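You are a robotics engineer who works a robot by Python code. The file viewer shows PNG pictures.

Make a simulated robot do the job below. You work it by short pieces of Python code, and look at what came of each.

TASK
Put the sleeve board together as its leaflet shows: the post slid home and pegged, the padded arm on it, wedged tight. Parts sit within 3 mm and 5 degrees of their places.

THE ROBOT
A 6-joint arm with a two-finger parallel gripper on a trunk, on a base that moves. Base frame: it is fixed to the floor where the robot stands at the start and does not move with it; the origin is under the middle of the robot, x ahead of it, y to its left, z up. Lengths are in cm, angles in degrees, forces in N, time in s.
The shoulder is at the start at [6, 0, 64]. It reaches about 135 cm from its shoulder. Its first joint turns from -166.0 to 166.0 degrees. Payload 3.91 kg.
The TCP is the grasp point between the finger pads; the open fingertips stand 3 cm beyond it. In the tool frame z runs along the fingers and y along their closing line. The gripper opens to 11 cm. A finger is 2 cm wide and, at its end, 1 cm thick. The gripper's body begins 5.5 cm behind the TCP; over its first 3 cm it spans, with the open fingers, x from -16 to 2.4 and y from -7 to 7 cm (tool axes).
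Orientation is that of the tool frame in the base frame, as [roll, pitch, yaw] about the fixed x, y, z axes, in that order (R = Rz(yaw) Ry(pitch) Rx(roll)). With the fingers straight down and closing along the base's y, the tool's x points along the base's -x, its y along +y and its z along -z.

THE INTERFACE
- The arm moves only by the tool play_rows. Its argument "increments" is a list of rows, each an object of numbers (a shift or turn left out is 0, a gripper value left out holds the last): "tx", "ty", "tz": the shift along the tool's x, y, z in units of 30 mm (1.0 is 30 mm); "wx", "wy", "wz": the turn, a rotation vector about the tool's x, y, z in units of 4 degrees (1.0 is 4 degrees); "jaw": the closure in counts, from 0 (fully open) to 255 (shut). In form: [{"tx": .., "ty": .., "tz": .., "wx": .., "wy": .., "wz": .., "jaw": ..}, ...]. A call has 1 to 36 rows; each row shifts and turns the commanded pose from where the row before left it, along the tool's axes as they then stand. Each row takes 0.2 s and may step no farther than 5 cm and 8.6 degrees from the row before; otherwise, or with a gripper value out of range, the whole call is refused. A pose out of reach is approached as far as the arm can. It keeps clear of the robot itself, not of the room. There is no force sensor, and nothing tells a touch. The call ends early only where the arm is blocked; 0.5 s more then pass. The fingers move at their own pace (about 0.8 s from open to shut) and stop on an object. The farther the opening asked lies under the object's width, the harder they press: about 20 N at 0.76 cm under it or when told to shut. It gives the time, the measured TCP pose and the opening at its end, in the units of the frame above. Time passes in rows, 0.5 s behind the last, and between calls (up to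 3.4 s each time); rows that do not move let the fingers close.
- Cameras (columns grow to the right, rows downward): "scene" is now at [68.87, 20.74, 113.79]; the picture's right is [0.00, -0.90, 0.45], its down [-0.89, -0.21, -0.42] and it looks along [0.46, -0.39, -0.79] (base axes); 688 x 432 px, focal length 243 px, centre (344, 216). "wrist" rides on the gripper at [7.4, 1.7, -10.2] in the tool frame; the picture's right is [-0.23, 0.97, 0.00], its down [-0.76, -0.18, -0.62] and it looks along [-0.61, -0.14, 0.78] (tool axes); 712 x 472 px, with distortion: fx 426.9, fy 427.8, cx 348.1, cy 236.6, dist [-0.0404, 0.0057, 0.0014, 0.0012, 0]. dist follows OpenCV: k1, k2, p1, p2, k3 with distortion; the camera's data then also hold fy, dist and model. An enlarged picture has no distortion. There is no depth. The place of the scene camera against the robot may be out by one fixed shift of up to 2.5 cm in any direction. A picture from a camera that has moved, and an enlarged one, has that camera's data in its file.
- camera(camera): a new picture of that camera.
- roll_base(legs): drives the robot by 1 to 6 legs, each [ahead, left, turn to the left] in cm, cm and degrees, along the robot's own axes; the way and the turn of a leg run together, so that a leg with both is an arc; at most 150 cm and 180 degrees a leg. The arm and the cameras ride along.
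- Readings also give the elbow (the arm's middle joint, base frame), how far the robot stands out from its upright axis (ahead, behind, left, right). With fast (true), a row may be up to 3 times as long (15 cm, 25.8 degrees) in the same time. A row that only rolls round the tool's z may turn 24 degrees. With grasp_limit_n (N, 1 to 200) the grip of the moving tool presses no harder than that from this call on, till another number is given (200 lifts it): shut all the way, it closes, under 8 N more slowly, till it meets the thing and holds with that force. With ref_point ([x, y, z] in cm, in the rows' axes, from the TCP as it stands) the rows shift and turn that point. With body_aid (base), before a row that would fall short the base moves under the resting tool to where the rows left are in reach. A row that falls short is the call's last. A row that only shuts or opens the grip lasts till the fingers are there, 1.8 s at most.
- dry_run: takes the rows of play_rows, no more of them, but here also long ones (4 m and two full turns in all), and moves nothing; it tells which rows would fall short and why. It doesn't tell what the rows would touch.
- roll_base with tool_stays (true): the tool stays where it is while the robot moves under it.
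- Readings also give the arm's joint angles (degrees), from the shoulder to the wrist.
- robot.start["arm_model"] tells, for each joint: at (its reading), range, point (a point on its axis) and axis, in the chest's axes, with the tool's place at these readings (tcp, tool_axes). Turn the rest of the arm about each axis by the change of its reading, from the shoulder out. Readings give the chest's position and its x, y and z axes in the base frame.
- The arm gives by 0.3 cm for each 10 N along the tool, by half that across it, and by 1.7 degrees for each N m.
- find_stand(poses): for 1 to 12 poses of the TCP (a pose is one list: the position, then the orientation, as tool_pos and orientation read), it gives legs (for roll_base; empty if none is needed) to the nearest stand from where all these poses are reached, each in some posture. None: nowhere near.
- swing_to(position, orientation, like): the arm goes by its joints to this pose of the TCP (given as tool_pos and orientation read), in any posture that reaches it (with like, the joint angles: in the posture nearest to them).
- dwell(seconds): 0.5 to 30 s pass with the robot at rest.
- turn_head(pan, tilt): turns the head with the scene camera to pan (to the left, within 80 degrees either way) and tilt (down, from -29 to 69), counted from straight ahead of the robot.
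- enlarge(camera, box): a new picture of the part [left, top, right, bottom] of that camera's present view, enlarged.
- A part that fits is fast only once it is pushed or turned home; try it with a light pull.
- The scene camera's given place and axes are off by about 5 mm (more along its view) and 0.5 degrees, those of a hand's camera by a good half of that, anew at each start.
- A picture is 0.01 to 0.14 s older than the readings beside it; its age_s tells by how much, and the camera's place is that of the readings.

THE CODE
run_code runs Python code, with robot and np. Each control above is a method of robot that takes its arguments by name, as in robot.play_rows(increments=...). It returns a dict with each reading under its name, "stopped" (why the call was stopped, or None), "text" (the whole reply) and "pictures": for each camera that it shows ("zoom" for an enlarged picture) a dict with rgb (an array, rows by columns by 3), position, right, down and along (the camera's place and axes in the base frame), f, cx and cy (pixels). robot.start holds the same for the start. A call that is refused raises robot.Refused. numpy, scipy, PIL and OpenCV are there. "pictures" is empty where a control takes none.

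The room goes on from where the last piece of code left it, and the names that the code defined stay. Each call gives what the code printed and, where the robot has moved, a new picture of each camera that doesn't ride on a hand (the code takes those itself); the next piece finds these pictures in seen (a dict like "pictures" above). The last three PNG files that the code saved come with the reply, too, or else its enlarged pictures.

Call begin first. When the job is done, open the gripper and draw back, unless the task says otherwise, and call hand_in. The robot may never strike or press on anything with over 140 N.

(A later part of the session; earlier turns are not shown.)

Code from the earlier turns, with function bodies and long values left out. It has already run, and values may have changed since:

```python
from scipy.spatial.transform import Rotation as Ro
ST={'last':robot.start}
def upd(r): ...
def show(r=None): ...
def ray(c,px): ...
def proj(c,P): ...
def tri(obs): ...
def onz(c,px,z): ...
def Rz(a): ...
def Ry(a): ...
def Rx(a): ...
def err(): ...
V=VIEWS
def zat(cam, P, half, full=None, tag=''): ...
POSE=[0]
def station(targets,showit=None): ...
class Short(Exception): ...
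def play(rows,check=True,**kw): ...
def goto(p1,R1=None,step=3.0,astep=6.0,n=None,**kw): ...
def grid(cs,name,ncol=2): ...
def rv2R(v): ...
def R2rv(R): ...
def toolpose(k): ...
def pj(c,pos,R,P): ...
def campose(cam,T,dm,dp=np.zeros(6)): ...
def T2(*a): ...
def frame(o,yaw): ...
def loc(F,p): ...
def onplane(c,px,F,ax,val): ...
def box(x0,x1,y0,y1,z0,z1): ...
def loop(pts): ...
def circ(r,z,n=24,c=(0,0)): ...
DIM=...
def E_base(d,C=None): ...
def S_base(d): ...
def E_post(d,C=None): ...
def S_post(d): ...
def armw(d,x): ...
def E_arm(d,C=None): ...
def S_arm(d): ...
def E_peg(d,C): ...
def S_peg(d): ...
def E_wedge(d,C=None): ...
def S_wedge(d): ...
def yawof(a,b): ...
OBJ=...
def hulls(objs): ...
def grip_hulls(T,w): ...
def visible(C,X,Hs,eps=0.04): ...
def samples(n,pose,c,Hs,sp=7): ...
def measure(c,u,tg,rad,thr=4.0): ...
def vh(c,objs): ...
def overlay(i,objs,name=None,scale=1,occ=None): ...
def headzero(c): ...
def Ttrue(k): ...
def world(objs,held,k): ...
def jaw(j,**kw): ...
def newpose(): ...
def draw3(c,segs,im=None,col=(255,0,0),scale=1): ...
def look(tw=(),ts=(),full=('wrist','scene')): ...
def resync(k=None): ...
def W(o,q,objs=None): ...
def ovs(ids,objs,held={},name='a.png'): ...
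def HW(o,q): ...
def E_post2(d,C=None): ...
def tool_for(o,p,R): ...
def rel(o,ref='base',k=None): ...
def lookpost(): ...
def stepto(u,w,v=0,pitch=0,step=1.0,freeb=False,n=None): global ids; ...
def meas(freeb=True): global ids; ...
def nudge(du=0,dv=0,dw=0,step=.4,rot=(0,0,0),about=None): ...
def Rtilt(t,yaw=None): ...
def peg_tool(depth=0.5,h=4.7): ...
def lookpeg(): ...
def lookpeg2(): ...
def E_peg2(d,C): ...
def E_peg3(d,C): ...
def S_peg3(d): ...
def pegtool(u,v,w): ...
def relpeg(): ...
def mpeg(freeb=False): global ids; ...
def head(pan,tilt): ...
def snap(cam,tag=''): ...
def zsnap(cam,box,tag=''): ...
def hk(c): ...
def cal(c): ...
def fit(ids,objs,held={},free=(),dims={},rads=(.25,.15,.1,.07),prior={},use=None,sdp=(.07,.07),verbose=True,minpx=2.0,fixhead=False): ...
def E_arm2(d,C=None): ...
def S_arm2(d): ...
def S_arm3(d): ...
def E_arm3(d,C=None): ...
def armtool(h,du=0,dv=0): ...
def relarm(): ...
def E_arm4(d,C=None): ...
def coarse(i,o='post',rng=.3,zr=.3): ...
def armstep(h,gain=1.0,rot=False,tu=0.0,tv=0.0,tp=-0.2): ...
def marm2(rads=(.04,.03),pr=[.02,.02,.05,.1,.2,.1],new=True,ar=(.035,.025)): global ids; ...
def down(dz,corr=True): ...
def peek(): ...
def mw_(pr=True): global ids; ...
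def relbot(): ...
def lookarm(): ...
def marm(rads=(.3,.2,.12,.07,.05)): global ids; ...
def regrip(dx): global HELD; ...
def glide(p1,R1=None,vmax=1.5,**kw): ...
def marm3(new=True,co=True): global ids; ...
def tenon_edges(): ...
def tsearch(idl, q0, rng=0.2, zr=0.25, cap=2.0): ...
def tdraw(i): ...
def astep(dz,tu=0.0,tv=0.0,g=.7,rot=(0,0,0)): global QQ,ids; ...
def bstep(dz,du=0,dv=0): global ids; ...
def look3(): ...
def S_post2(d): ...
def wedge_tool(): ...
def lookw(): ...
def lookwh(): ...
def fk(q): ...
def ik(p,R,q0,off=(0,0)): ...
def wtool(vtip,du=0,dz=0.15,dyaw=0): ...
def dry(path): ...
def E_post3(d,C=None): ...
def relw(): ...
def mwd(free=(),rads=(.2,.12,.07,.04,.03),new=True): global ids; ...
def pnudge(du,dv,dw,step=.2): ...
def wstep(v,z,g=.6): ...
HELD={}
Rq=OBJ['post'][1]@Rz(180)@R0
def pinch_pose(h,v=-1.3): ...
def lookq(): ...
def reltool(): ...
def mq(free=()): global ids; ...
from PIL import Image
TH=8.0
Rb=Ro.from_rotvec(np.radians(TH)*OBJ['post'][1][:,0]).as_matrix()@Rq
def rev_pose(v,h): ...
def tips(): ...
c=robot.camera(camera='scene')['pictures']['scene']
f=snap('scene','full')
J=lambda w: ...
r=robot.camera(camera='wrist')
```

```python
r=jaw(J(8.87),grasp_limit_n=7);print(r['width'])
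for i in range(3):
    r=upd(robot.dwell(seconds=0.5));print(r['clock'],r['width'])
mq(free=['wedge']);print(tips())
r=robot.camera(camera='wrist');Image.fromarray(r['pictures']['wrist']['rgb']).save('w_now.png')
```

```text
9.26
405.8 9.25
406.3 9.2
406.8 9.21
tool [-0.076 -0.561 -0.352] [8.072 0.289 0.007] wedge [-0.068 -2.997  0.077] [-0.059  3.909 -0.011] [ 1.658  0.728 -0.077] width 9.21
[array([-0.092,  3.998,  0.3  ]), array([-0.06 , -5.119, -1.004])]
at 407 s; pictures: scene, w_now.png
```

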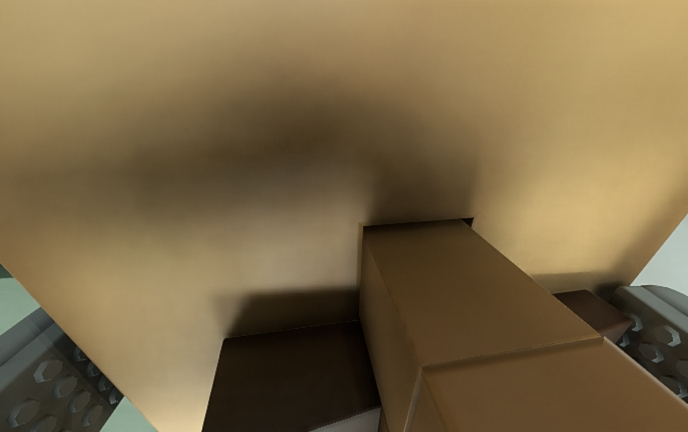

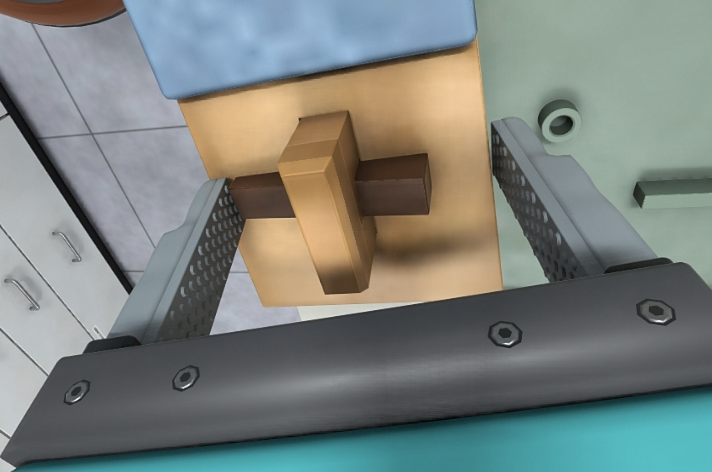

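```python
def mw():
    mq(free=['wedge']);a,b,e=relw();return (a[1]+b[1])/2
LOG=[]
for i in range(10):
    r=upd(robot.dwell(seconds=1.0))
    c=mw();LOG.append((r['clock'],r['width'],c));print('  ->',LOG[-1])
    if c<0.26: break
if c<0.26:
    jaw(J(10.0));print('opened');print(mw())
```

```text
tool [-0.078 -0.571 -0.352] [8.092 0.298 0.021] wedge [-0.069 -3.029  0.079] [-0.067  3.877 -0.008] [ 1.834  0.72  -0.012] width 9.18
  -> (407.8, 9.18, np.float64(0.4236959910130551))
tool [-0.079 -0.581 -0.351] [8.094 0.28  0.004] wedge [-0.071 -3.051  0.078] [-0.061  3.855  0.008] [ 1.957  0.582 -0.076] width 9.17
  -> (408.8, 9.17, np.float64(0.4022654164159989))
tool [-0.079 -0.59  -0.351] [8.119 0.281 0.022] wedge [-0.067 -3.073  0.082] [-0.068  3.833 -0.009] [1.944 0.753 0.006] width 9.13
  -> (409.8, 9.13, np.float64(0.3798426979961973))
tool [-0.08  -0.597 -0.35 ] [8.122 0.263 0.027] wedge [-0.07  -3.088  0.077] [-0.058  3.818  0.024] [ 2.022  0.44  -0.097] width 9.12
  -> (410.8, 9.12, np.float64(0.36487935083703604))
tool [-0.081 -0.604 -0.35 ] [8.141 0.266 0.049] wedge [-0.069 -3.104  0.076] [-0.064  3.802  0.026] [ 2.078  0.413 -0.045] width 9.12
  -> (411.8, 9.12, np.float64(0.34902940654468617))
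tool [-0.082 -0.611 -0.35 ] [8.166 0.261 0.069] wedge [-0.069 -3.112  0.083] [-0.078  3.794 -0.003] [2.154 0.715 0.074] width 9.12
  -> (412.8, 9.12, np.float64(0.34131572041437286))
tool [-0.083 -0.618 -0.351] [8.16  0.266 0.091] wedge [-0.069 -3.123  0.085] [-0.08   3.783 -0.007] [2.159 0.771 0.093] width 9.11
  -> (413.8, 9.11, np.float64(0.32961517996212875))
tool [-0.084 -0.623 -0.352] [8.134 0.253 0.101] wedge [-0.067 -3.146  0.084] [-0.071  3.76   0.018] [2.173 0.547 0.029] width 9.08
  -> (414.8, 9.08, np.float64(0.30683335191092986))
tool [-0.085 -0.629 -0.353] [8.13  0.254 0.116] wedge [-0.067 -3.159  0.082] [-0.071  3.748  0.017] [2.163 0.54  0.04 ] width 9.07
  -> (415.8, 9.07, np.float64(0.2943159941657658))
tool [-0.085 -0.634 -0.355] [8.113 0.234 0.111] wedge [-0.066 -3.163  0.082] [-0.071  3.744  0.015] [2.149 0.558 0.04 ] width 9.09
  -> (416.8, 9.09, np.float64(0.29035607467059243))
at 417 s; pictures: scene, 1207_zoom.png, 1210_zoom.png, 1212_zoom.png
```

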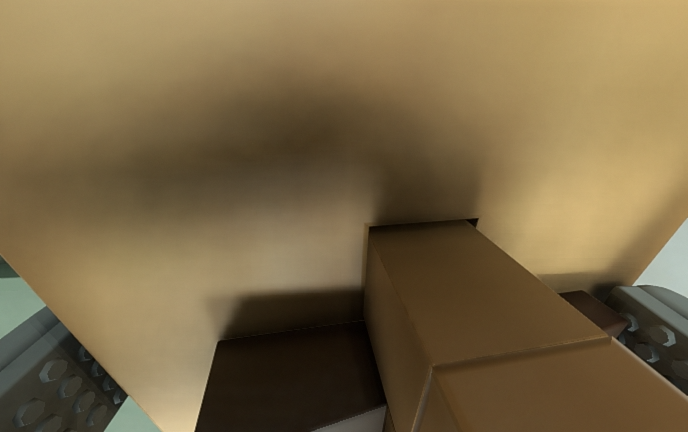

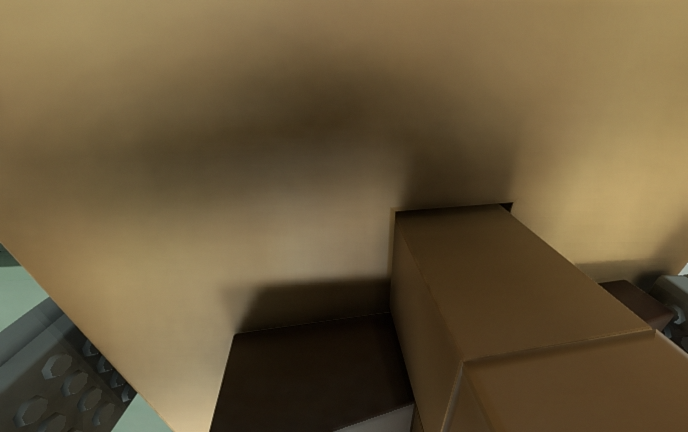

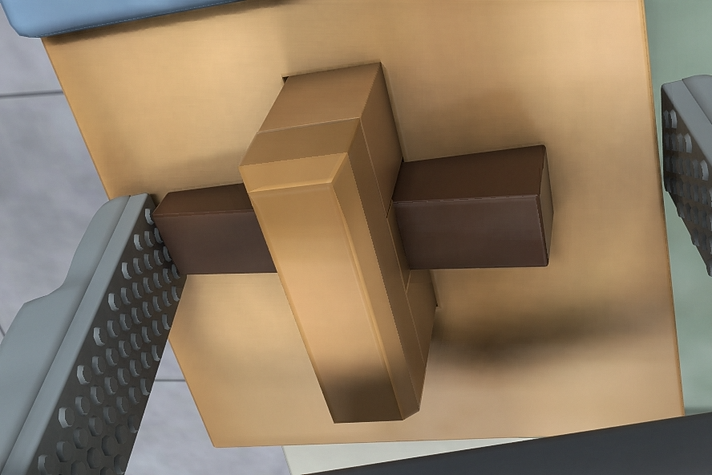

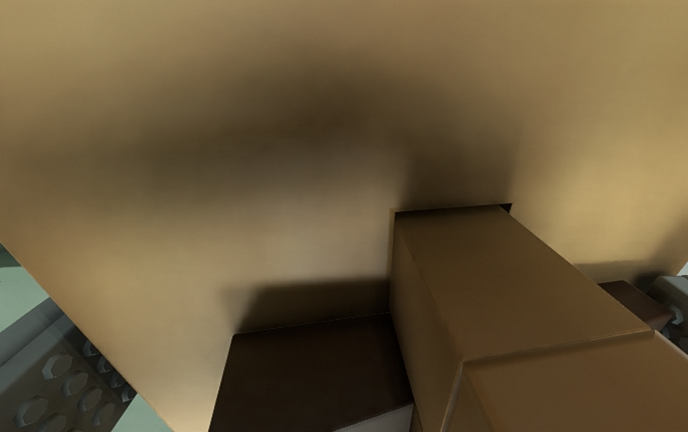

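```python
for i in range(8):
    r=upd(robot.dwell(seconds=1.5))
    c=mw();LOG.append((r['clock'],r['width'],c));print('  ->',LOG[-1])
    if c<0.2: break
if c<0.2:
    jaw(J(10.0));print('opened');print(mw())
r=robot.camera(camera='wrist');Image.fromarray(r['pictures']['wrist']['rgb']).save('w_now.png')
```

```text
tool [-0.084 -0.641 -0.355] [8.117 0.219 0.134] wedge [-0.061 -3.174  0.09 ] [-0.089  3.732 -0.016] [2.161 0.877 0.225] width 9.08
  -> (418.3, 9.08, np.float64(0.27901551595271457))
tool [-0.081 -0.649 -0.356] [8.111 0.176 0.169] wedge [-0.056 -3.194  0.093] [-0.086  3.712 -0.016] [2.175 0.903 0.251] width 9.05
  -> (419.8, 9.05, np.float64(0.25924275198419666))
tool [-0.088 -0.712 -0.381] [7.906 0.208 0.231] wedge [-0.042 -3.338  0.088] [-0.081  3.568  0.013] [2.188 0.623 0.319] width 8.88
  -> (421.3, 8.88, np.float64(0.11478348809087136))
opened
tool [-0.163 -0.594 -0.414] [7.888 0.139 0.189] wedge [-0.027 -3.342  0.093] [-0.121  3.563 -0.049] [1.856 1.171 0.775] width 10.01
0.11045977707992805
at 422 s; pictures: scene, w_now.png
```

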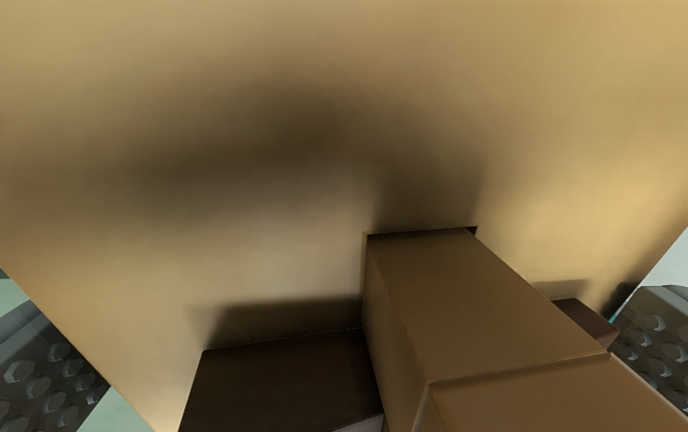

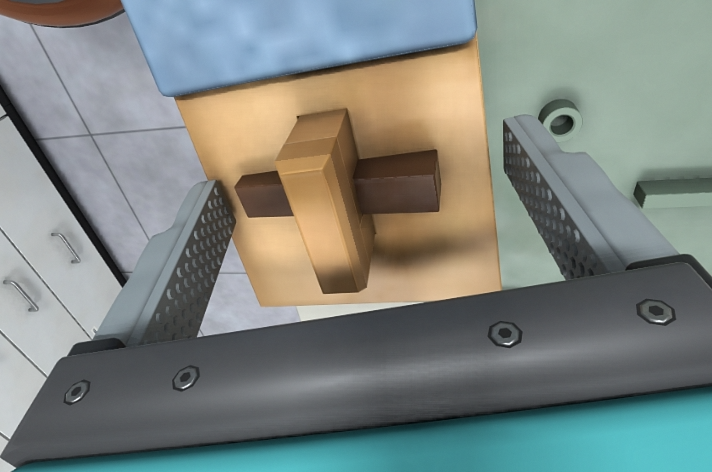

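```python
pnudge(0,0,2.0,step=0.7)
goto(*pinch_pose(5.0,v=-1.25),step=1.5,astep=3)
jaw(116,grasp_limit_n=200)
ids=lookq()
fit(ids,OBJ,free=['wedge','post','arm'],use=['wedge','post','arm'],prior=dict(wedge=[.4,.15,.02,.3,.3,1],post=[.15,.15,.02,.2,.2,.5],arm=[.15,.15,.02,.2,.2,.5]),rads=(.2,.12,.07,.04,.03),sdp=(.03,.05),fixhead=True,verbose=True)
print(relw(),reltool(),rel('arm','post'))
ovs(ids[-3:],OBJ,HELD)
```

```text
wedge n 432 mad mm 0.09 [ 71.069 -10.709  95.782] [  1.845   0.621 168.009] sd [0.029 0.029 0.012 0.181 0.106 0.075]
post n 863 mad mm 0.14 [ 66.988 -13.715  82.094] [ 0.025  0.144 77.413] sd [0.037 0.039 0.012 0.091 0.078 0.071]
arm n 410 mad mm 0.11 [ 67.761 -10.002  95.672] [-0.235  0.648 77.185] sd [0.03  0.029 0.012 0.07  0.1   0.065]
(array([-0.009, -3.321,  0.102]), array([-0.081,  3.585,  0.024]), array([1.702, 0.648, 0.594])) (array([-0.115, -1.344,  5.038]), array([0.292, 0.201, 0.151])) (array([ 3.758,  0.061, 13.587]), array([-0.26 ,  0.505, -0.228]))
at 425 s; pictures: scene, a.png
```

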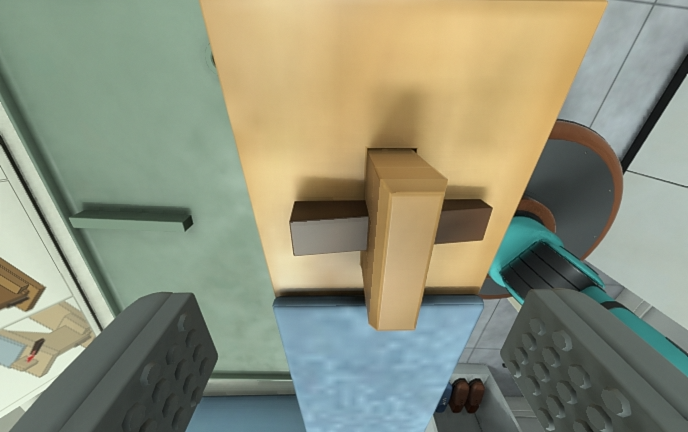

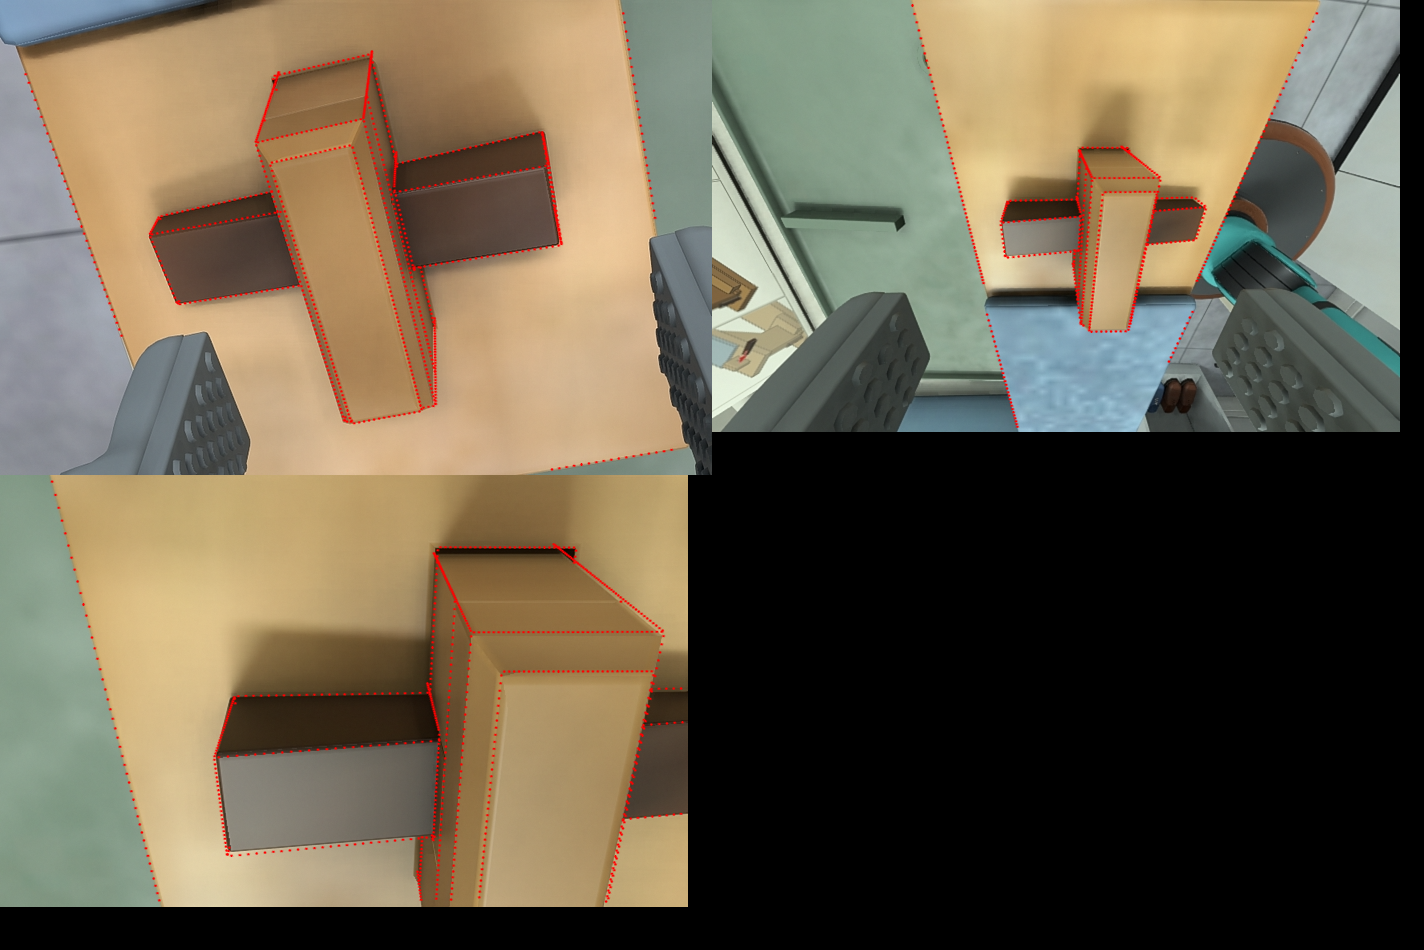

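```python
p,R=pinch_pose(2.2,v=-1.22)
goto(p,R,step=1.0)
mq(free=['wedge'])
t,_=reltool()
pnudge(-0.04-t[0],-1.24-t[1],1.27-t[2],step=0.3)
jaw(J(4.65))
mq(free=['wedge']);print(tips())
r=robot.camera(camera='wrist');Image.fromarray(r['pictures']['wrist']['rgb']).save('w_now.png')
```

```text
tool [ 0.006 -1.3    2.277] [0.348 0.152 0.174] wedge [-0.017 -3.32   0.069] [-0.105  3.585 -0.02 ] [1.732 0.744 0.735] width 5.98
tool [-0.145 -1.225  1.252] [0.377 0.103 0.105] wedge [-0.02  -3.316  0.067] [-0.099  3.59  -0.002] [1.828 0.574 0.655] width 4.61
[array([-0.158,  1.08 ,  1.284]), array([-0.132, -3.53 ,  1.22 ])]
at 428 s; pictures: scene, w_now.png
```

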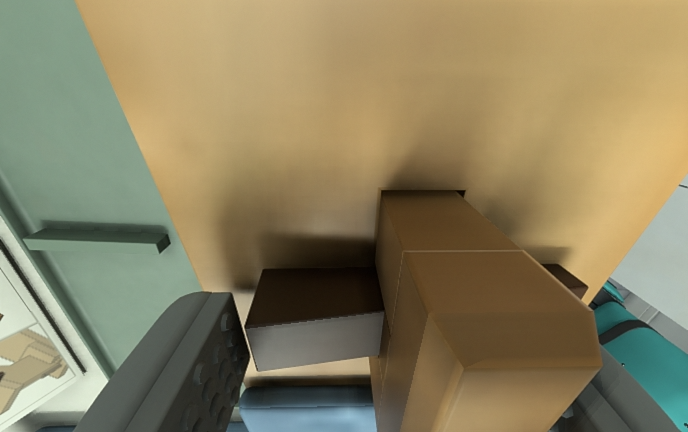

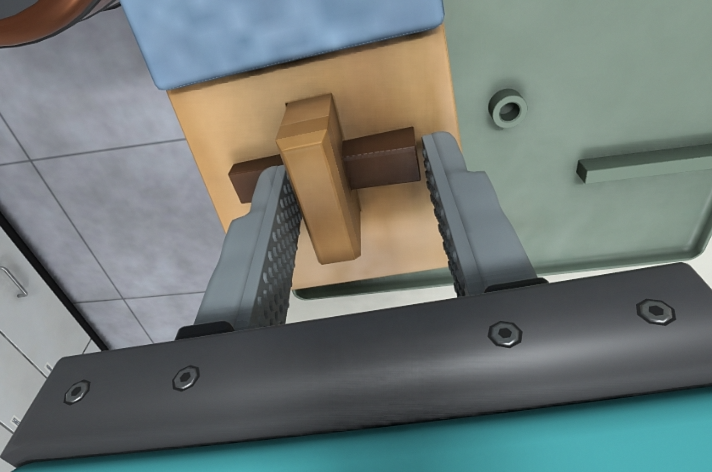

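```python
r=jaw(163,grasp_limit_n=5);print(r['width']);c=mw();print(c)
for i in range(3):
    if c>0.215: break
    r=upd(robot.dwell(seconds=0.7));c=mw();print(r['clock'],r['width'],c)
jaw(146);print('open',mw())
r=robot.camera(camera='wrist');Image.fromarray(r['pictures']['wrist']['rgb']).save('w_now.png')
```

```text
4.06
tool [-0.121 -1.207  1.329] [0.233 0.08  0.121] wedge [-0.03  -3.196  0.054] [-0.051  3.711  0.1  ] [ 1.79  -0.383  0.174] width 4.06
0.25770893302935916
tool [-0.075 -1.232  1.276] [ 0.337 -0.019  0.078] wedge [-0.035 -3.159  0.045] [-0.088  3.747  0.053] [ 2.082 -0.069  0.444] width 4.75
open 0.29407537015346685
at 430 s; pictures: scene, w_now.png
```

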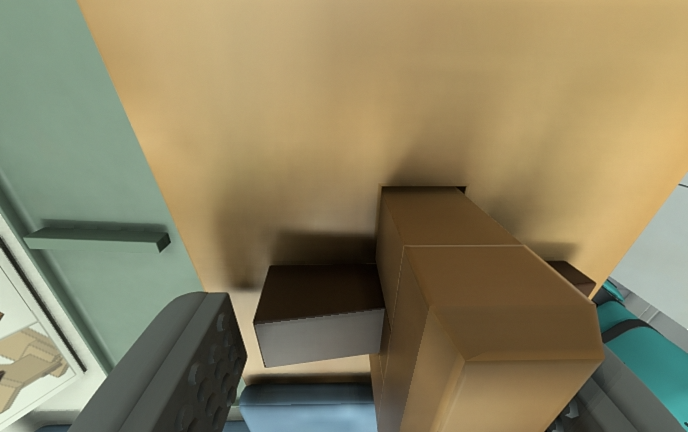

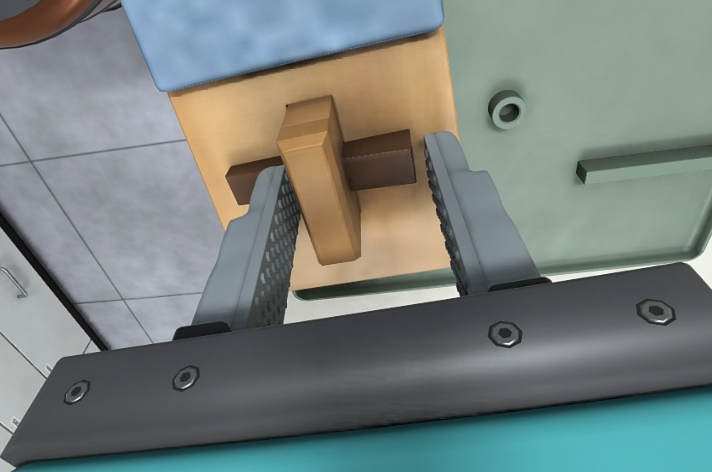

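```python
jaw(60,grasp_limit_n=200)
goto(*pinch_pose(5.5,v=-1.2),step=1.2)
def multiview(vs=((5.5,1.7,0),(5.5,-2.5,0),(5.5,4.5,0),(9.0,1.0,-2.0))):
    ids=[]
    for h,v,u in vs:
        p,R=pinch_pose(h,v=v);goto(p+OBJ['post'][1][:,0]*u,R,step=1.5)
        upd(robot.dwell(seconds=0.5))
        ids+=look([(W('arm',[0,0.3,1]),5.0),(W('arm',[0,-2,1]),2.2),(W('arm',[0,2.4,.7]),2.2)],[(W('arm',[0,0.3,1]),4.5)])
    return ids
MV=multiview()
def mfit(ids,dims={},cams=None):
    ii=[i for i in ids if cams is None or V[i]['cam'] in cams]
    fit(ii,OBJ,free=['wedge','post','arm'],use=['wedge','post','arm'],dims=dims,prior=dict(wedge=[.4,.3,.2,2,2,2],post=[.2,.2,.1,.4,.4,.6],arm=[.2,.2,.1,.4,.4,.6]),rads=(.2,.12,.07,.04,.03),sdp=(.05,.07),fixhead=True,verbose=True)
    a,b,e=relw();print('wedge',a,b,e,'centre',(a+b)/2,'arm',*rel('arm','post'))
mfit(MV)
mfit(MV,cams=['wrist'])
ovs([i for i in MV if V[i]['tag']=='z'][:4],OBJ,HELD)
```

```text
wedge n 3034 mad mm 0.08 [ 70.938 -10.637  95.763] [  1.158   0.283 167.914] sd [0.025 0.025 0.024 0.093 0.057 0.04 ]
post n 4946 mad mm 0.11 [ 67.129 -13.687  82.135] [-0.422  0.103 77.435] sd [0.029 0.03  0.024 0.051 0.046 0.041]
arm n 1654 mad mm 0.14 [67.787 -9.967 95.708] [-0.309  0.611 77.164] sd [0.025 0.025 0.024 0.052 0.056 0.04 ]
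wedge [-0.017 -3.155  0.016] [-0.075  3.752  0.033] [ 1.051 -0.139  0.479] centre [-0.046  0.299  0.024] arm [ 3.749  0.067 13.581] [ 0.114  0.51  -0.268]
wedge n 2136 mad mm 0.05 [ 70.941 -10.638  95.782] [  1.253   0.879 168.146] sd [0.025 0.026 0.026 0.109 0.107 0.054]
post n 3133 mad mm 0.08 [ 67.077 -13.614  82.13 ] [-0.233 -0.109 77.241] sd [0.03  0.034 0.024 0.073 0.052 0.044]
arm n 745 mad mm 0.07 [ 67.773 -10.021  95.678] [-0.178  0.294 77.147] sd [0.025 0.026 0.025 0.103 0.101 0.052]
wedge [-0.017 -3.167  0.036] [-0.126  3.738 -0.042] [1.358 0.644 0.906] centre [-0.071  0.286 -0.003] arm [ 3.683  0.059 13.541] [ 0.056  0.403 -0.092]
at 438 s; pictures: scene, a.png
```

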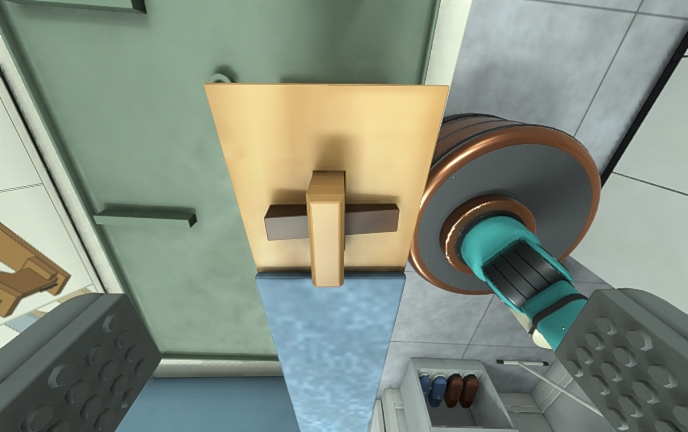

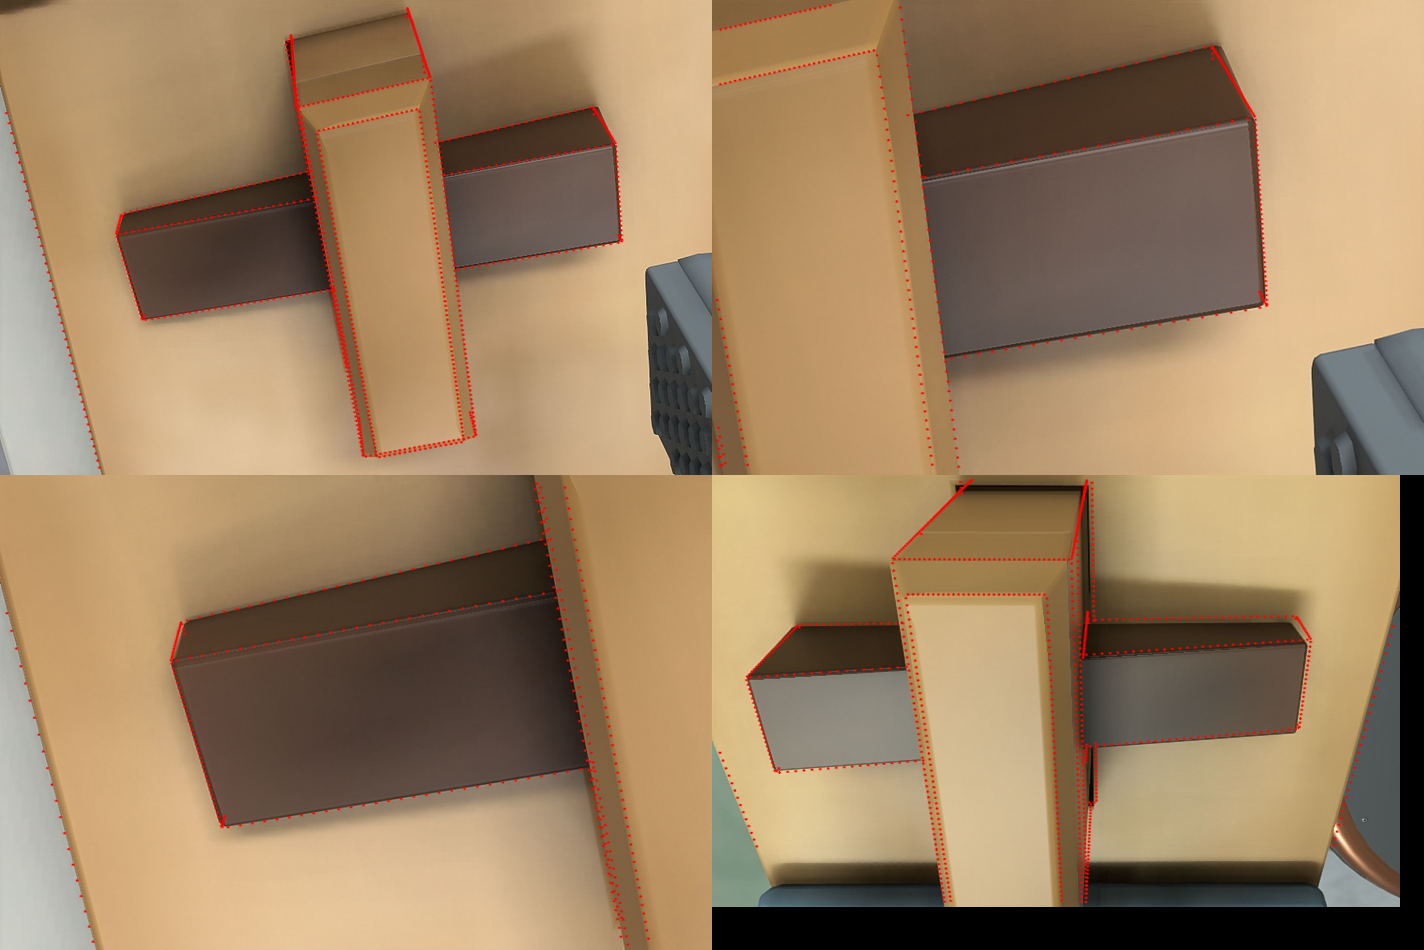

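```python
mfit(MV)
def mw2(pr=True):
    global ids
    ids=look([(W('arm',[0,0.3,1]),5.0),(W('arm',[0,-2,1]),2.4),(W('arm',[0,2.2,.7]),2.4)],[],full=('wrist',))
    fit(ids,OBJ,free=['wedge','post','arm'],use=['wedge','post','arm'],prior=dict(wedge=[.3,.3,.02,.1,.1,.5],post=[.2,.2,.02,.02,.02,.2],arm=[.2,.2,.02,.05,.05,.3]),rads=(.15,.1,.06,.04,.03),sdp=(.03,.03),fixhead=True,verbose=False)
    a,b,e=relw();c=(a+b)/2
    if pr: print('c',c,e,'arm',rel('arm','post')[0],'w',ST['last']['width'],'t',ST['last']['clock'])
    return c[1]
jaw(14)
goto(*rev_pose(-0.55,3.0),step=2.0)
mw2();print(reltool(),tips())
t,_=reltool()
pnudge(-0.05-t[0],-0.66-t[1],0.6-t[2],step=0.8)
mw2();print(reltool(),tips())
```

```text
wedge n 3035 mad mm 0.08 [ 70.94  -10.635  95.767] [  1.152   0.295 167.915] sd [0.025 0.025 0.024 0.093 0.057 0.04 ]
post n 4943 mad mm 0.11 [ 67.151 -13.685  82.137] [-0.494  0.088 77.426] sd [0.029 0.03  0.024 0.052 0.046 0.041]
arm n 1651 mad mm 0.14 [67.788 -9.966 95.712] [-0.314  0.594 77.163] sd [0.025 0.025 0.024 0.052 0.056 0.04 ]
wedge [-0.017 -3.152  0.013] [-0.076  3.755  0.037] [ 1.06  -0.199  0.489] centre [-0.047  0.301  0.025] arm [ 3.748  0.071 13.582] [ 0.181  0.508 -0.258]
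c [-0.036  0.279  0.065] [ 1.111 -0.093  0.979] arm [ 3.725  0.059 13.597] w 10.44 t 440.2
(array([ 0.039, -0.643,  3.155]), array([ 8.181, -0.036,  0.142])) [array([-0.024,  4.511,  3.98 ]), array([ 0.102, -5.797,  2.329])]
c [-0.01   0.24   0.114] [ 1.18  -0.127  1.039] arm [ 3.72   0.055 13.613] w 10.44 t 441.6
(array([-0.078, -0.665,  0.586]), array([ 8.226, -0.029,  0.107])) [array([-0.146,  4.488,  1.414]), array([-0.01 , -5.819, -0.241])]
at 442 s; pictures: scene, 1324_zoom.png, 1325_zoom.png, 1326_zoom.png
```

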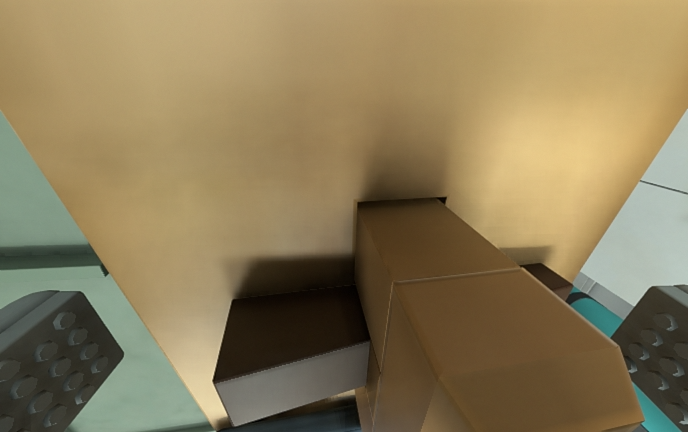

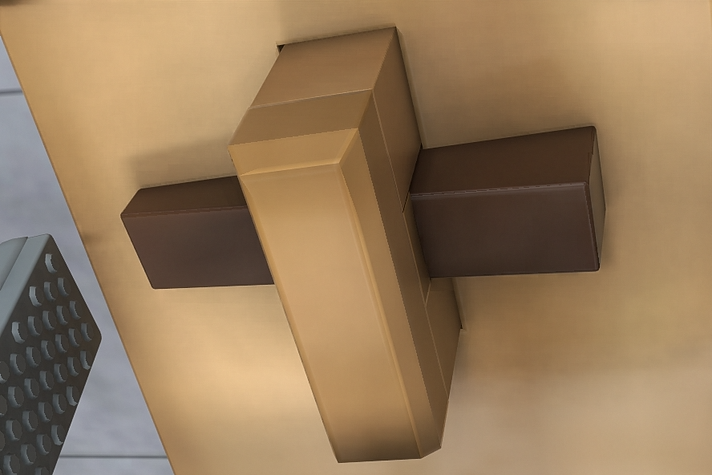

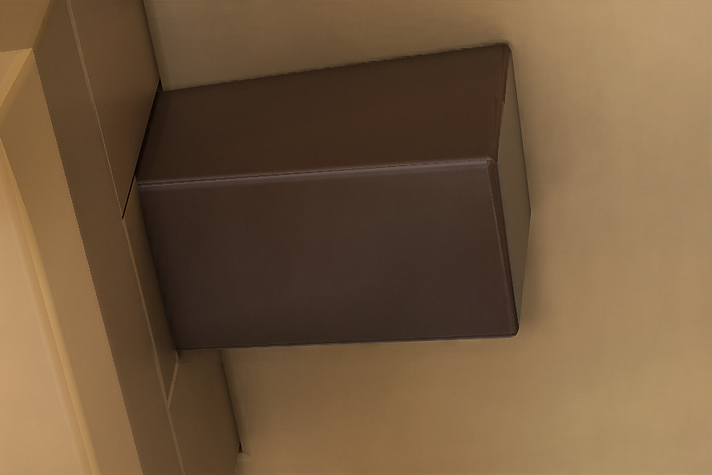

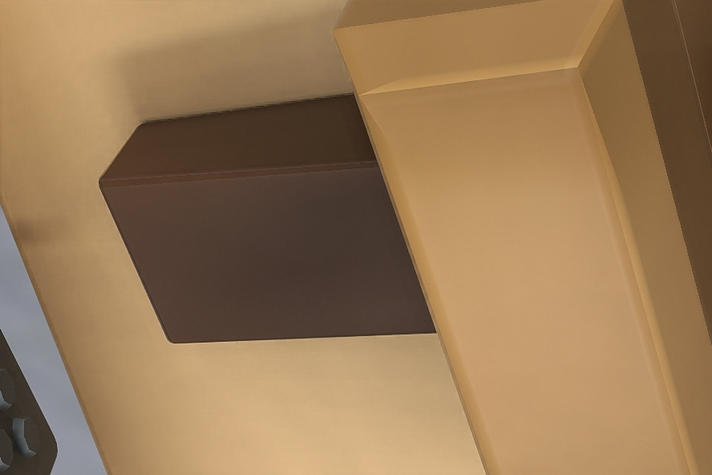

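```python
mfit(MV)
def mw2(pr=True):
    global ids
    ids=look([(W('arm',[0,0.3,1]),5.0),(W('arm',[0,-2,1]),2.4),(W('arm',[0,2.2,.7]),2.4)],[],full=('wrist',))
    e_=1e-4
    fit(ids,OBJ,free=['wedge','post','arm'],use=['wedge','post','arm'],prior=dict(wedge=[.3,.3,e_,e_,e_,.5],post=[.2,.2,e_,e_,e_,.2],arm=[.2,.2,e_,e_,e_,.3]),rads=(.15,.1,.06,.04,.03),sdp=(.05,.05),fixhead=True,verbose=False)
    a,b,e=relw();c=(a+b)/2
    if pr: print('c',c,e,'arm',rel('arm','post')[0],'w',ST['last']['width'],'t',ST['last']['clock'])
    return c[1]
mw2();print(reltool(),tips())
t,_=reltool()
pnudge(-0.05-t[0],-0.62-t[1],-0.33-t[2],step=0.35)
jaw(J(9.3),grasp_limit_n=3)
c0=mw2();print(reltool(),tips())
r=robot.camera(camera='wrist');Image.fromarray(r['pictures']['wrist']['rgb']).save('w_now.png')
```

```text
wedge n 3035 mad mm 0.08 [ 70.936 -10.637  95.764] [  1.154   0.285 167.913] sd [0.025 0.025 0.024 0.093 0.057 0.04 ]
post n 4934 mad mm 0.11 [ 67.15  -13.689  82.135] [-0.509  0.093 77.42 ] sd [0.029 0.03  0.024 0.052 0.046 0.041]
arm n 1651 mad mm 0.13 [67.784 -9.967 95.709] [-0.325  0.607 77.163] sd [0.025 0.025 0.024 0.052 0.056 0.04 ]
wedge [-0.017 -3.151  0.012] [-0.076  3.756  0.039] [ 1.056 -0.223  0.492] centre [-0.047  0.302  0.025] arm [ 3.749  0.071 13.581] [ 0.184  0.516 -0.253]
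c [-0.058  0.292  0.025] [ 1.052 -0.222  0.951] arm [ 3.699  0.066 13.581] w 10.44 t 441.6
(array([-0.063, -0.673,  0.608]), array([ 8.151, -0.042,  0.129])) [array([-0.129,  4.481,  1.433]), array([ 0.003, -5.827, -0.217])]
c [-0.06   0.287  0.025] [ 1.053 -0.222  0.861] arm [ 3.695  0.063 13.581] w 9.41 t 443.7
(array([-0.077, -0.576, -0.256]), array([ 8.201, -0.154,  0.089])) [array([-0.138,  4.069,  0.492]), array([-0.016, -5.221, -1.003])]
at 444 s; pictures: scene, w_now.png
```

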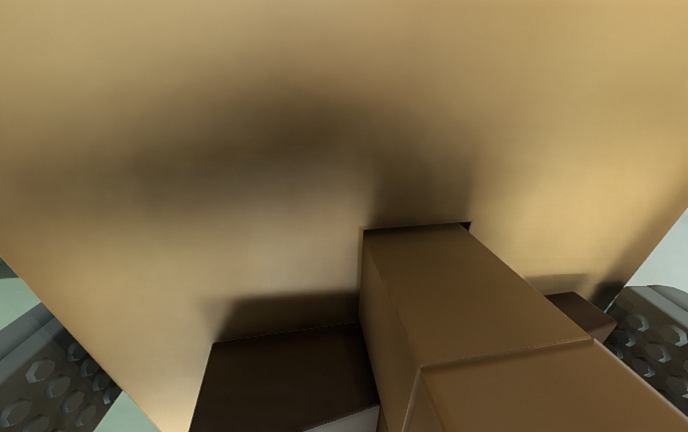

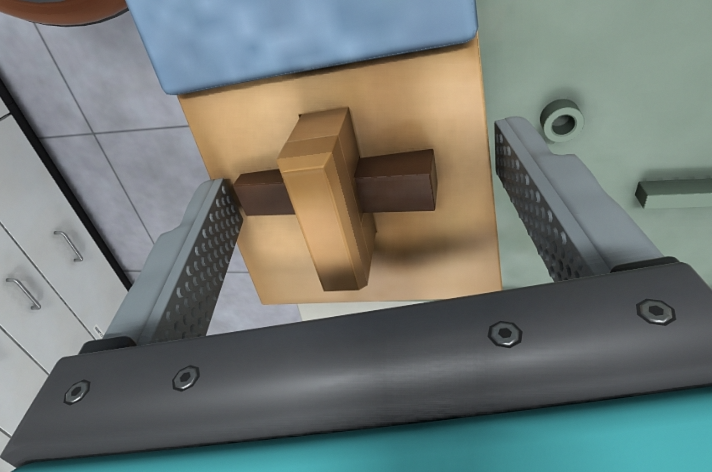

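```python
pnudge(0,-0.06,-0.1,step=0.1)
c0=mw2();print(reltool(),tips())
r=jaw(J(8.85),grasp_limit_n=3);c=mw2()
for i in range(12):
    if c<c0-0.028: break
    upd(robot.dwell(seconds=0.7));c=mw2()
jaw(J(9.9),grasp_limit_n=200);print('open');mw2()
r=robot.camera(camera='wrist');Image.fromarray(r['pictures']['wrist']['rgb']).save('w_now.png')
```

```text
c [-0.064  0.287  0.025] [ 1.052 -0.222  0.897] arm [ 3.69   0.063 13.581] w 9.41 t 444.6
(array([-0.088, -0.62 , -0.369]), array([ 7.909, -0.2  ,  0.132])) [array([-0.15 ,  4.029,  0.355]), array([-0.026, -5.268, -1.093])]
c [-0.06   0.265  0.025] [ 1.054 -0.223  0.718] arm [ 3.696  0.064 13.581] w 8.98 t 445.6
c [-0.051  0.201  0.025] [ 1.053 -0.223  0.786] arm [ 3.691  0.062 13.581] w 9.26 t 446.3
open
c [-0.049  0.19   0.024] [ 1.053 -0.222  0.854] arm [ 3.692  0.061 13.581] w 9.83 t 447.0
at 447 s; pictures: scene, w_now.png
```

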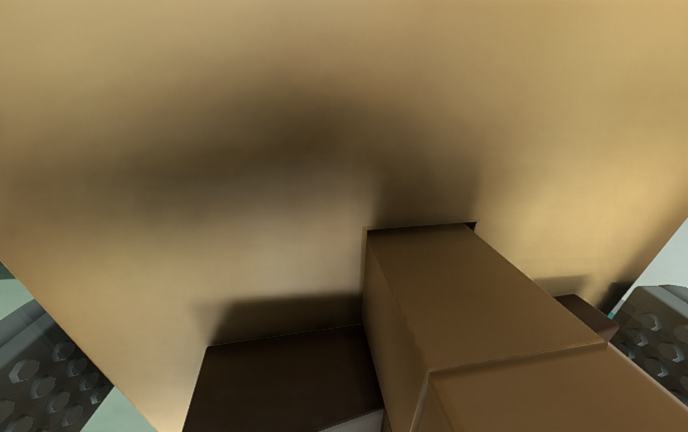

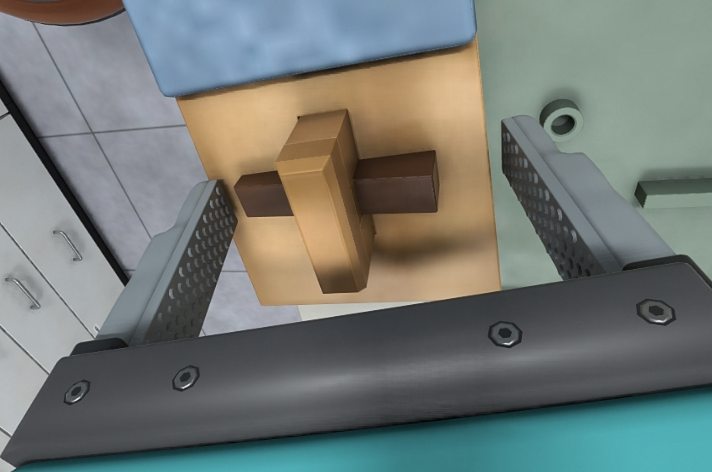

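```python
pnudge(0,0,2.0,step=0.7)
goto(*pinch_pose(5.0,v=-1.2),step=1.5,astep=3)
jaw(116)
mw2();print(reltool())
goto(*pinch_pose(2.2,v=-1.2),step=1.0)
mw2();t,_=reltool();print(t)
pnudge(-0.02-t[0],-1.2-t[1],1.27-t[2],step=0.3)
jaw(J(4.55))
c0=mw2();print(reltool(),tips())
r=robot.camera(camera='wrist');Image.fromarray(r['pictures']['wrist']['rgb']).save('w_now.png')
```

```text
c [-0.043  0.117  0.024] [ 1.042 -0.22   2.081] arm [ 3.718 -0.006 13.58 ] w 5.98 t 449.8
(array([-0.162, -1.182,  5.104]), array([ 0.205, -0.231,  0.232]))
c [-0.044  0.18   0.024] [ 1.052 -0.222  0.954] arm [ 3.714  0.056 13.581] w 5.98 t 450.7
[ 0.032 -1.358  2.425]
c [-0.045  0.191  0.024] [ 1.051 -0.222  0.99 ] arm [ 3.709  0.059 13.581] w 4.58 t 452.5
(array([-0.098, -1.289,  1.252]), array([ 0.15 , -0.283,  0.13 ])) [array([-0.129,  1.001,  1.296]), array([-0.067, -3.578,  1.209])]
at 453 s; pictures: scene, w_now.png
```

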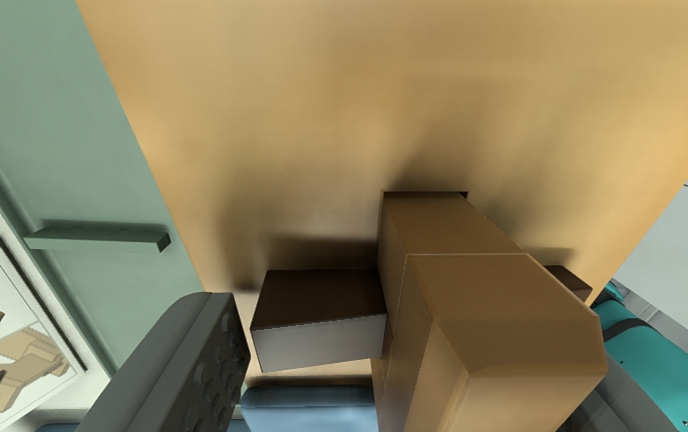

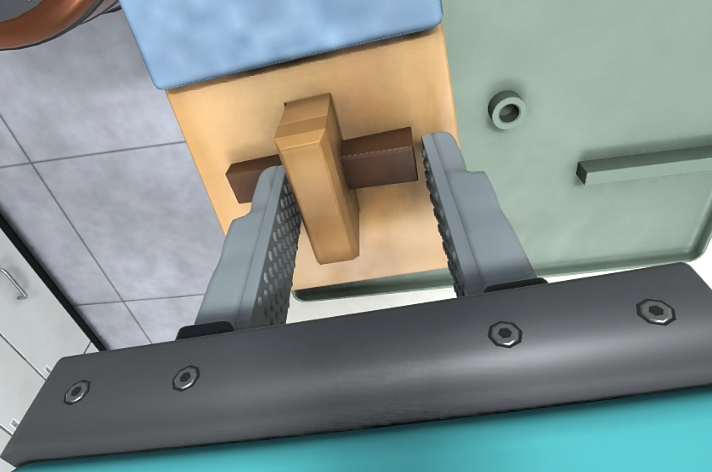

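```python
pnudge(0.03,0.10,0,step=0.1)
mw2();print(reltool())
r=jaw(J(3.85),grasp_limit_n=2);c=mw2()
for i in range(6):
    if c>0.268: break
    upd(robot.dwell(seconds=0.5));c=mw2()
jaw(J(4.8),grasp_limit_n=200);print('open');mw2()
r=robot.camera(camera='wrist');Image.fromarray(r['pictures']['wrist']['rgb']).save('w_now.png')
```

```text
c [-0.045  0.19   0.024] [ 1.052 -0.222  0.968] arm [ 3.706  0.059 13.581] w 4.58 t 453.3
(array([-0.073, -1.132,  1.264]), array([ 0.134, -0.282,  0.179]))
c [-0.051  0.295  0.025] [ 1.055 -0.223  0.581] arm [ 3.704  0.056 13.581] w 3.96 t 454.5
open
c [-0.057  0.333  0.026] [ 1.054 -0.223  0.726] arm [ 3.703  0.06  13.581] w 4.77 t 455.3
at 455 s; pictures: scene, w_now.png
```

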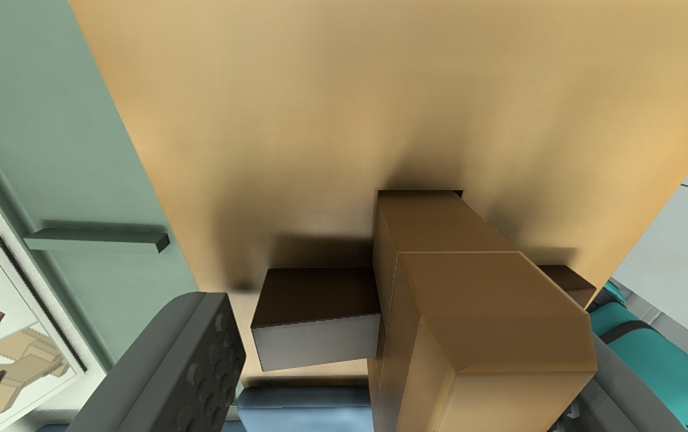

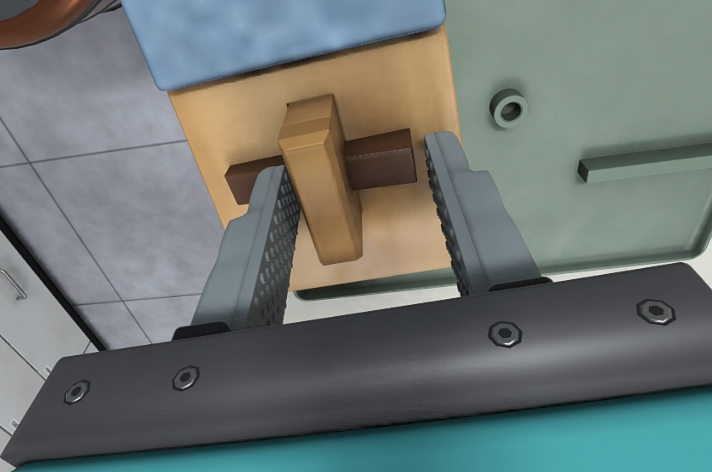

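```python
def mw3(pr=True):
    global ids
    ids=look([(W('arm',[0,0.3,1]),5.0),(W('arm',[0,-2,1]),2.4),(W('arm',[0,2.2,.7]),2.4)],[],full=('wrist',))
    e_=1e-4
    fit(ids,OBJ,free=['wedge','arm'],use=['wedge','post','arm'],prior=dict(wedge=[.3,.3,e_,e_,e_,.5],arm=[.1,.1,e_,e_,e_,.2]),rads=(.25,.15,.1,.06,.04,.03),sdp=(.3,.25),fixhead=True,verbose=False)
    a,b,e=relw();c=(a+b)/2
    tv=(OBJ['post'][1].T@(np.array(ST['last']['tool_pos'])-OBJ['post'][0]))[1]
    p,R=Ttrue(POSE[0]);tr=OBJ['post'][1].T@(p+R@[0,0,3]-OBJ['post'][0])
    if pr: print('t %.1f  wedge v %.3f u %.3f yaw %.2f | robot v %.3f  seen v %.3f  drag %.3f roll %.2f | w %.2f'%(ST['last']['clock'],c[1],c[0],e[2],tv,tr[1],tv-tr[1],reltool()[1][0],ST['last']['width']))
    return c[1],tv-tr[1]
c,d0=mw3()
pnudge(0,0.2,0,step=0.1);mw3()
for i in range(9):
    pnudge(0,0.04,0,step=0.1);c,d=mw3()
    if d-d0>0.13: break
for i in range(2):
    upd(robot.dwell(seconds=1.0));mw3()
pnudge(0,-0.45,0,step=0.15);mw3()
```

```text
t 455.3  wedge v 0.310 u -0.037 yaw 0.24 | robot v -1.137  seen v -1.147  drag 0.010 roll -0.74 | w 4.77
t 456.3  wedge v 0.316 u -0.035 yaw 0.24 | robot v -1.042  seen v -0.930  drag -0.112 roll -0.72 | w 4.77
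t 456.8  wedge v 0.315 u -0.036 yaw 0.23 | robot v -0.920  seen v -0.899  drag -0.021 roll -0.68 | w 4.77
t 457.0  wedge v 0.319 u -0.038 yaw 0.25 | robot v -0.920  seen v -0.863  drag -0.057 roll -0.66 | w 4.77
t 457.7  wedge v 0.262 u -0.032 yaw -0.01 | robot v -0.810  seen v -0.811  drag 0.002 roll -0.80 | w 4.78
t 458.2  wedge v 0.264 u -0.037 yaw 0.06 | robot v -0.824  seen v -0.796  drag -0.028 roll -0.88 | w 4.77
t 458.5  wedge v 0.268 u -0.038 yaw 0.08 | robot v -0.768  seen v -0.780  drag 0.012 roll -0.85 | w 4.81
t 458.9  wedge v 0.267 u -0.034 yaw 0.06 | robot v -0.797  seen v -0.758  drag -0.039 roll -0.85 | w 4.81
t 459.2  wedge v 0.271 u -0.034 yaw 0.07 | robot v -0.773  seen v -0.740  drag -0.033 roll -0.82 | w 4.79
t 459.5  wedge v 0.272 u -0.034 yaw 0.07 | robot v -0.751  seen v -0.734  drag -0.017 roll -0.84 | w 4.79
t 459.8  wedge v 0.267 u -0.033 yaw 0.07 | robot v -0.777  seen v -0.719  drag -0.058 roll -0.91 | w 4.84
t 460.8  wedge v 0.274 u -0.030 yaw 0.16 | robot v -0.765  seen v -0.718  drag -0.047 roll -0.92 | w 4.84
t 461.8  wedge v 0.281 u -0.030 yaw 0.21 | robot v -0.765  seen v -0.721  drag -0.044 roll -0.91 | w 4.83
t 462.8  wedge v 0.332 u -0.032 yaw 0.42 | robot v -0.906  seen v -0.917  drag 0.011 roll -0.75 | w 4.75
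at 463 s; pictures: scene, 1509_zoom.png, 1510_zoom.png, 1511_zoom.png
```

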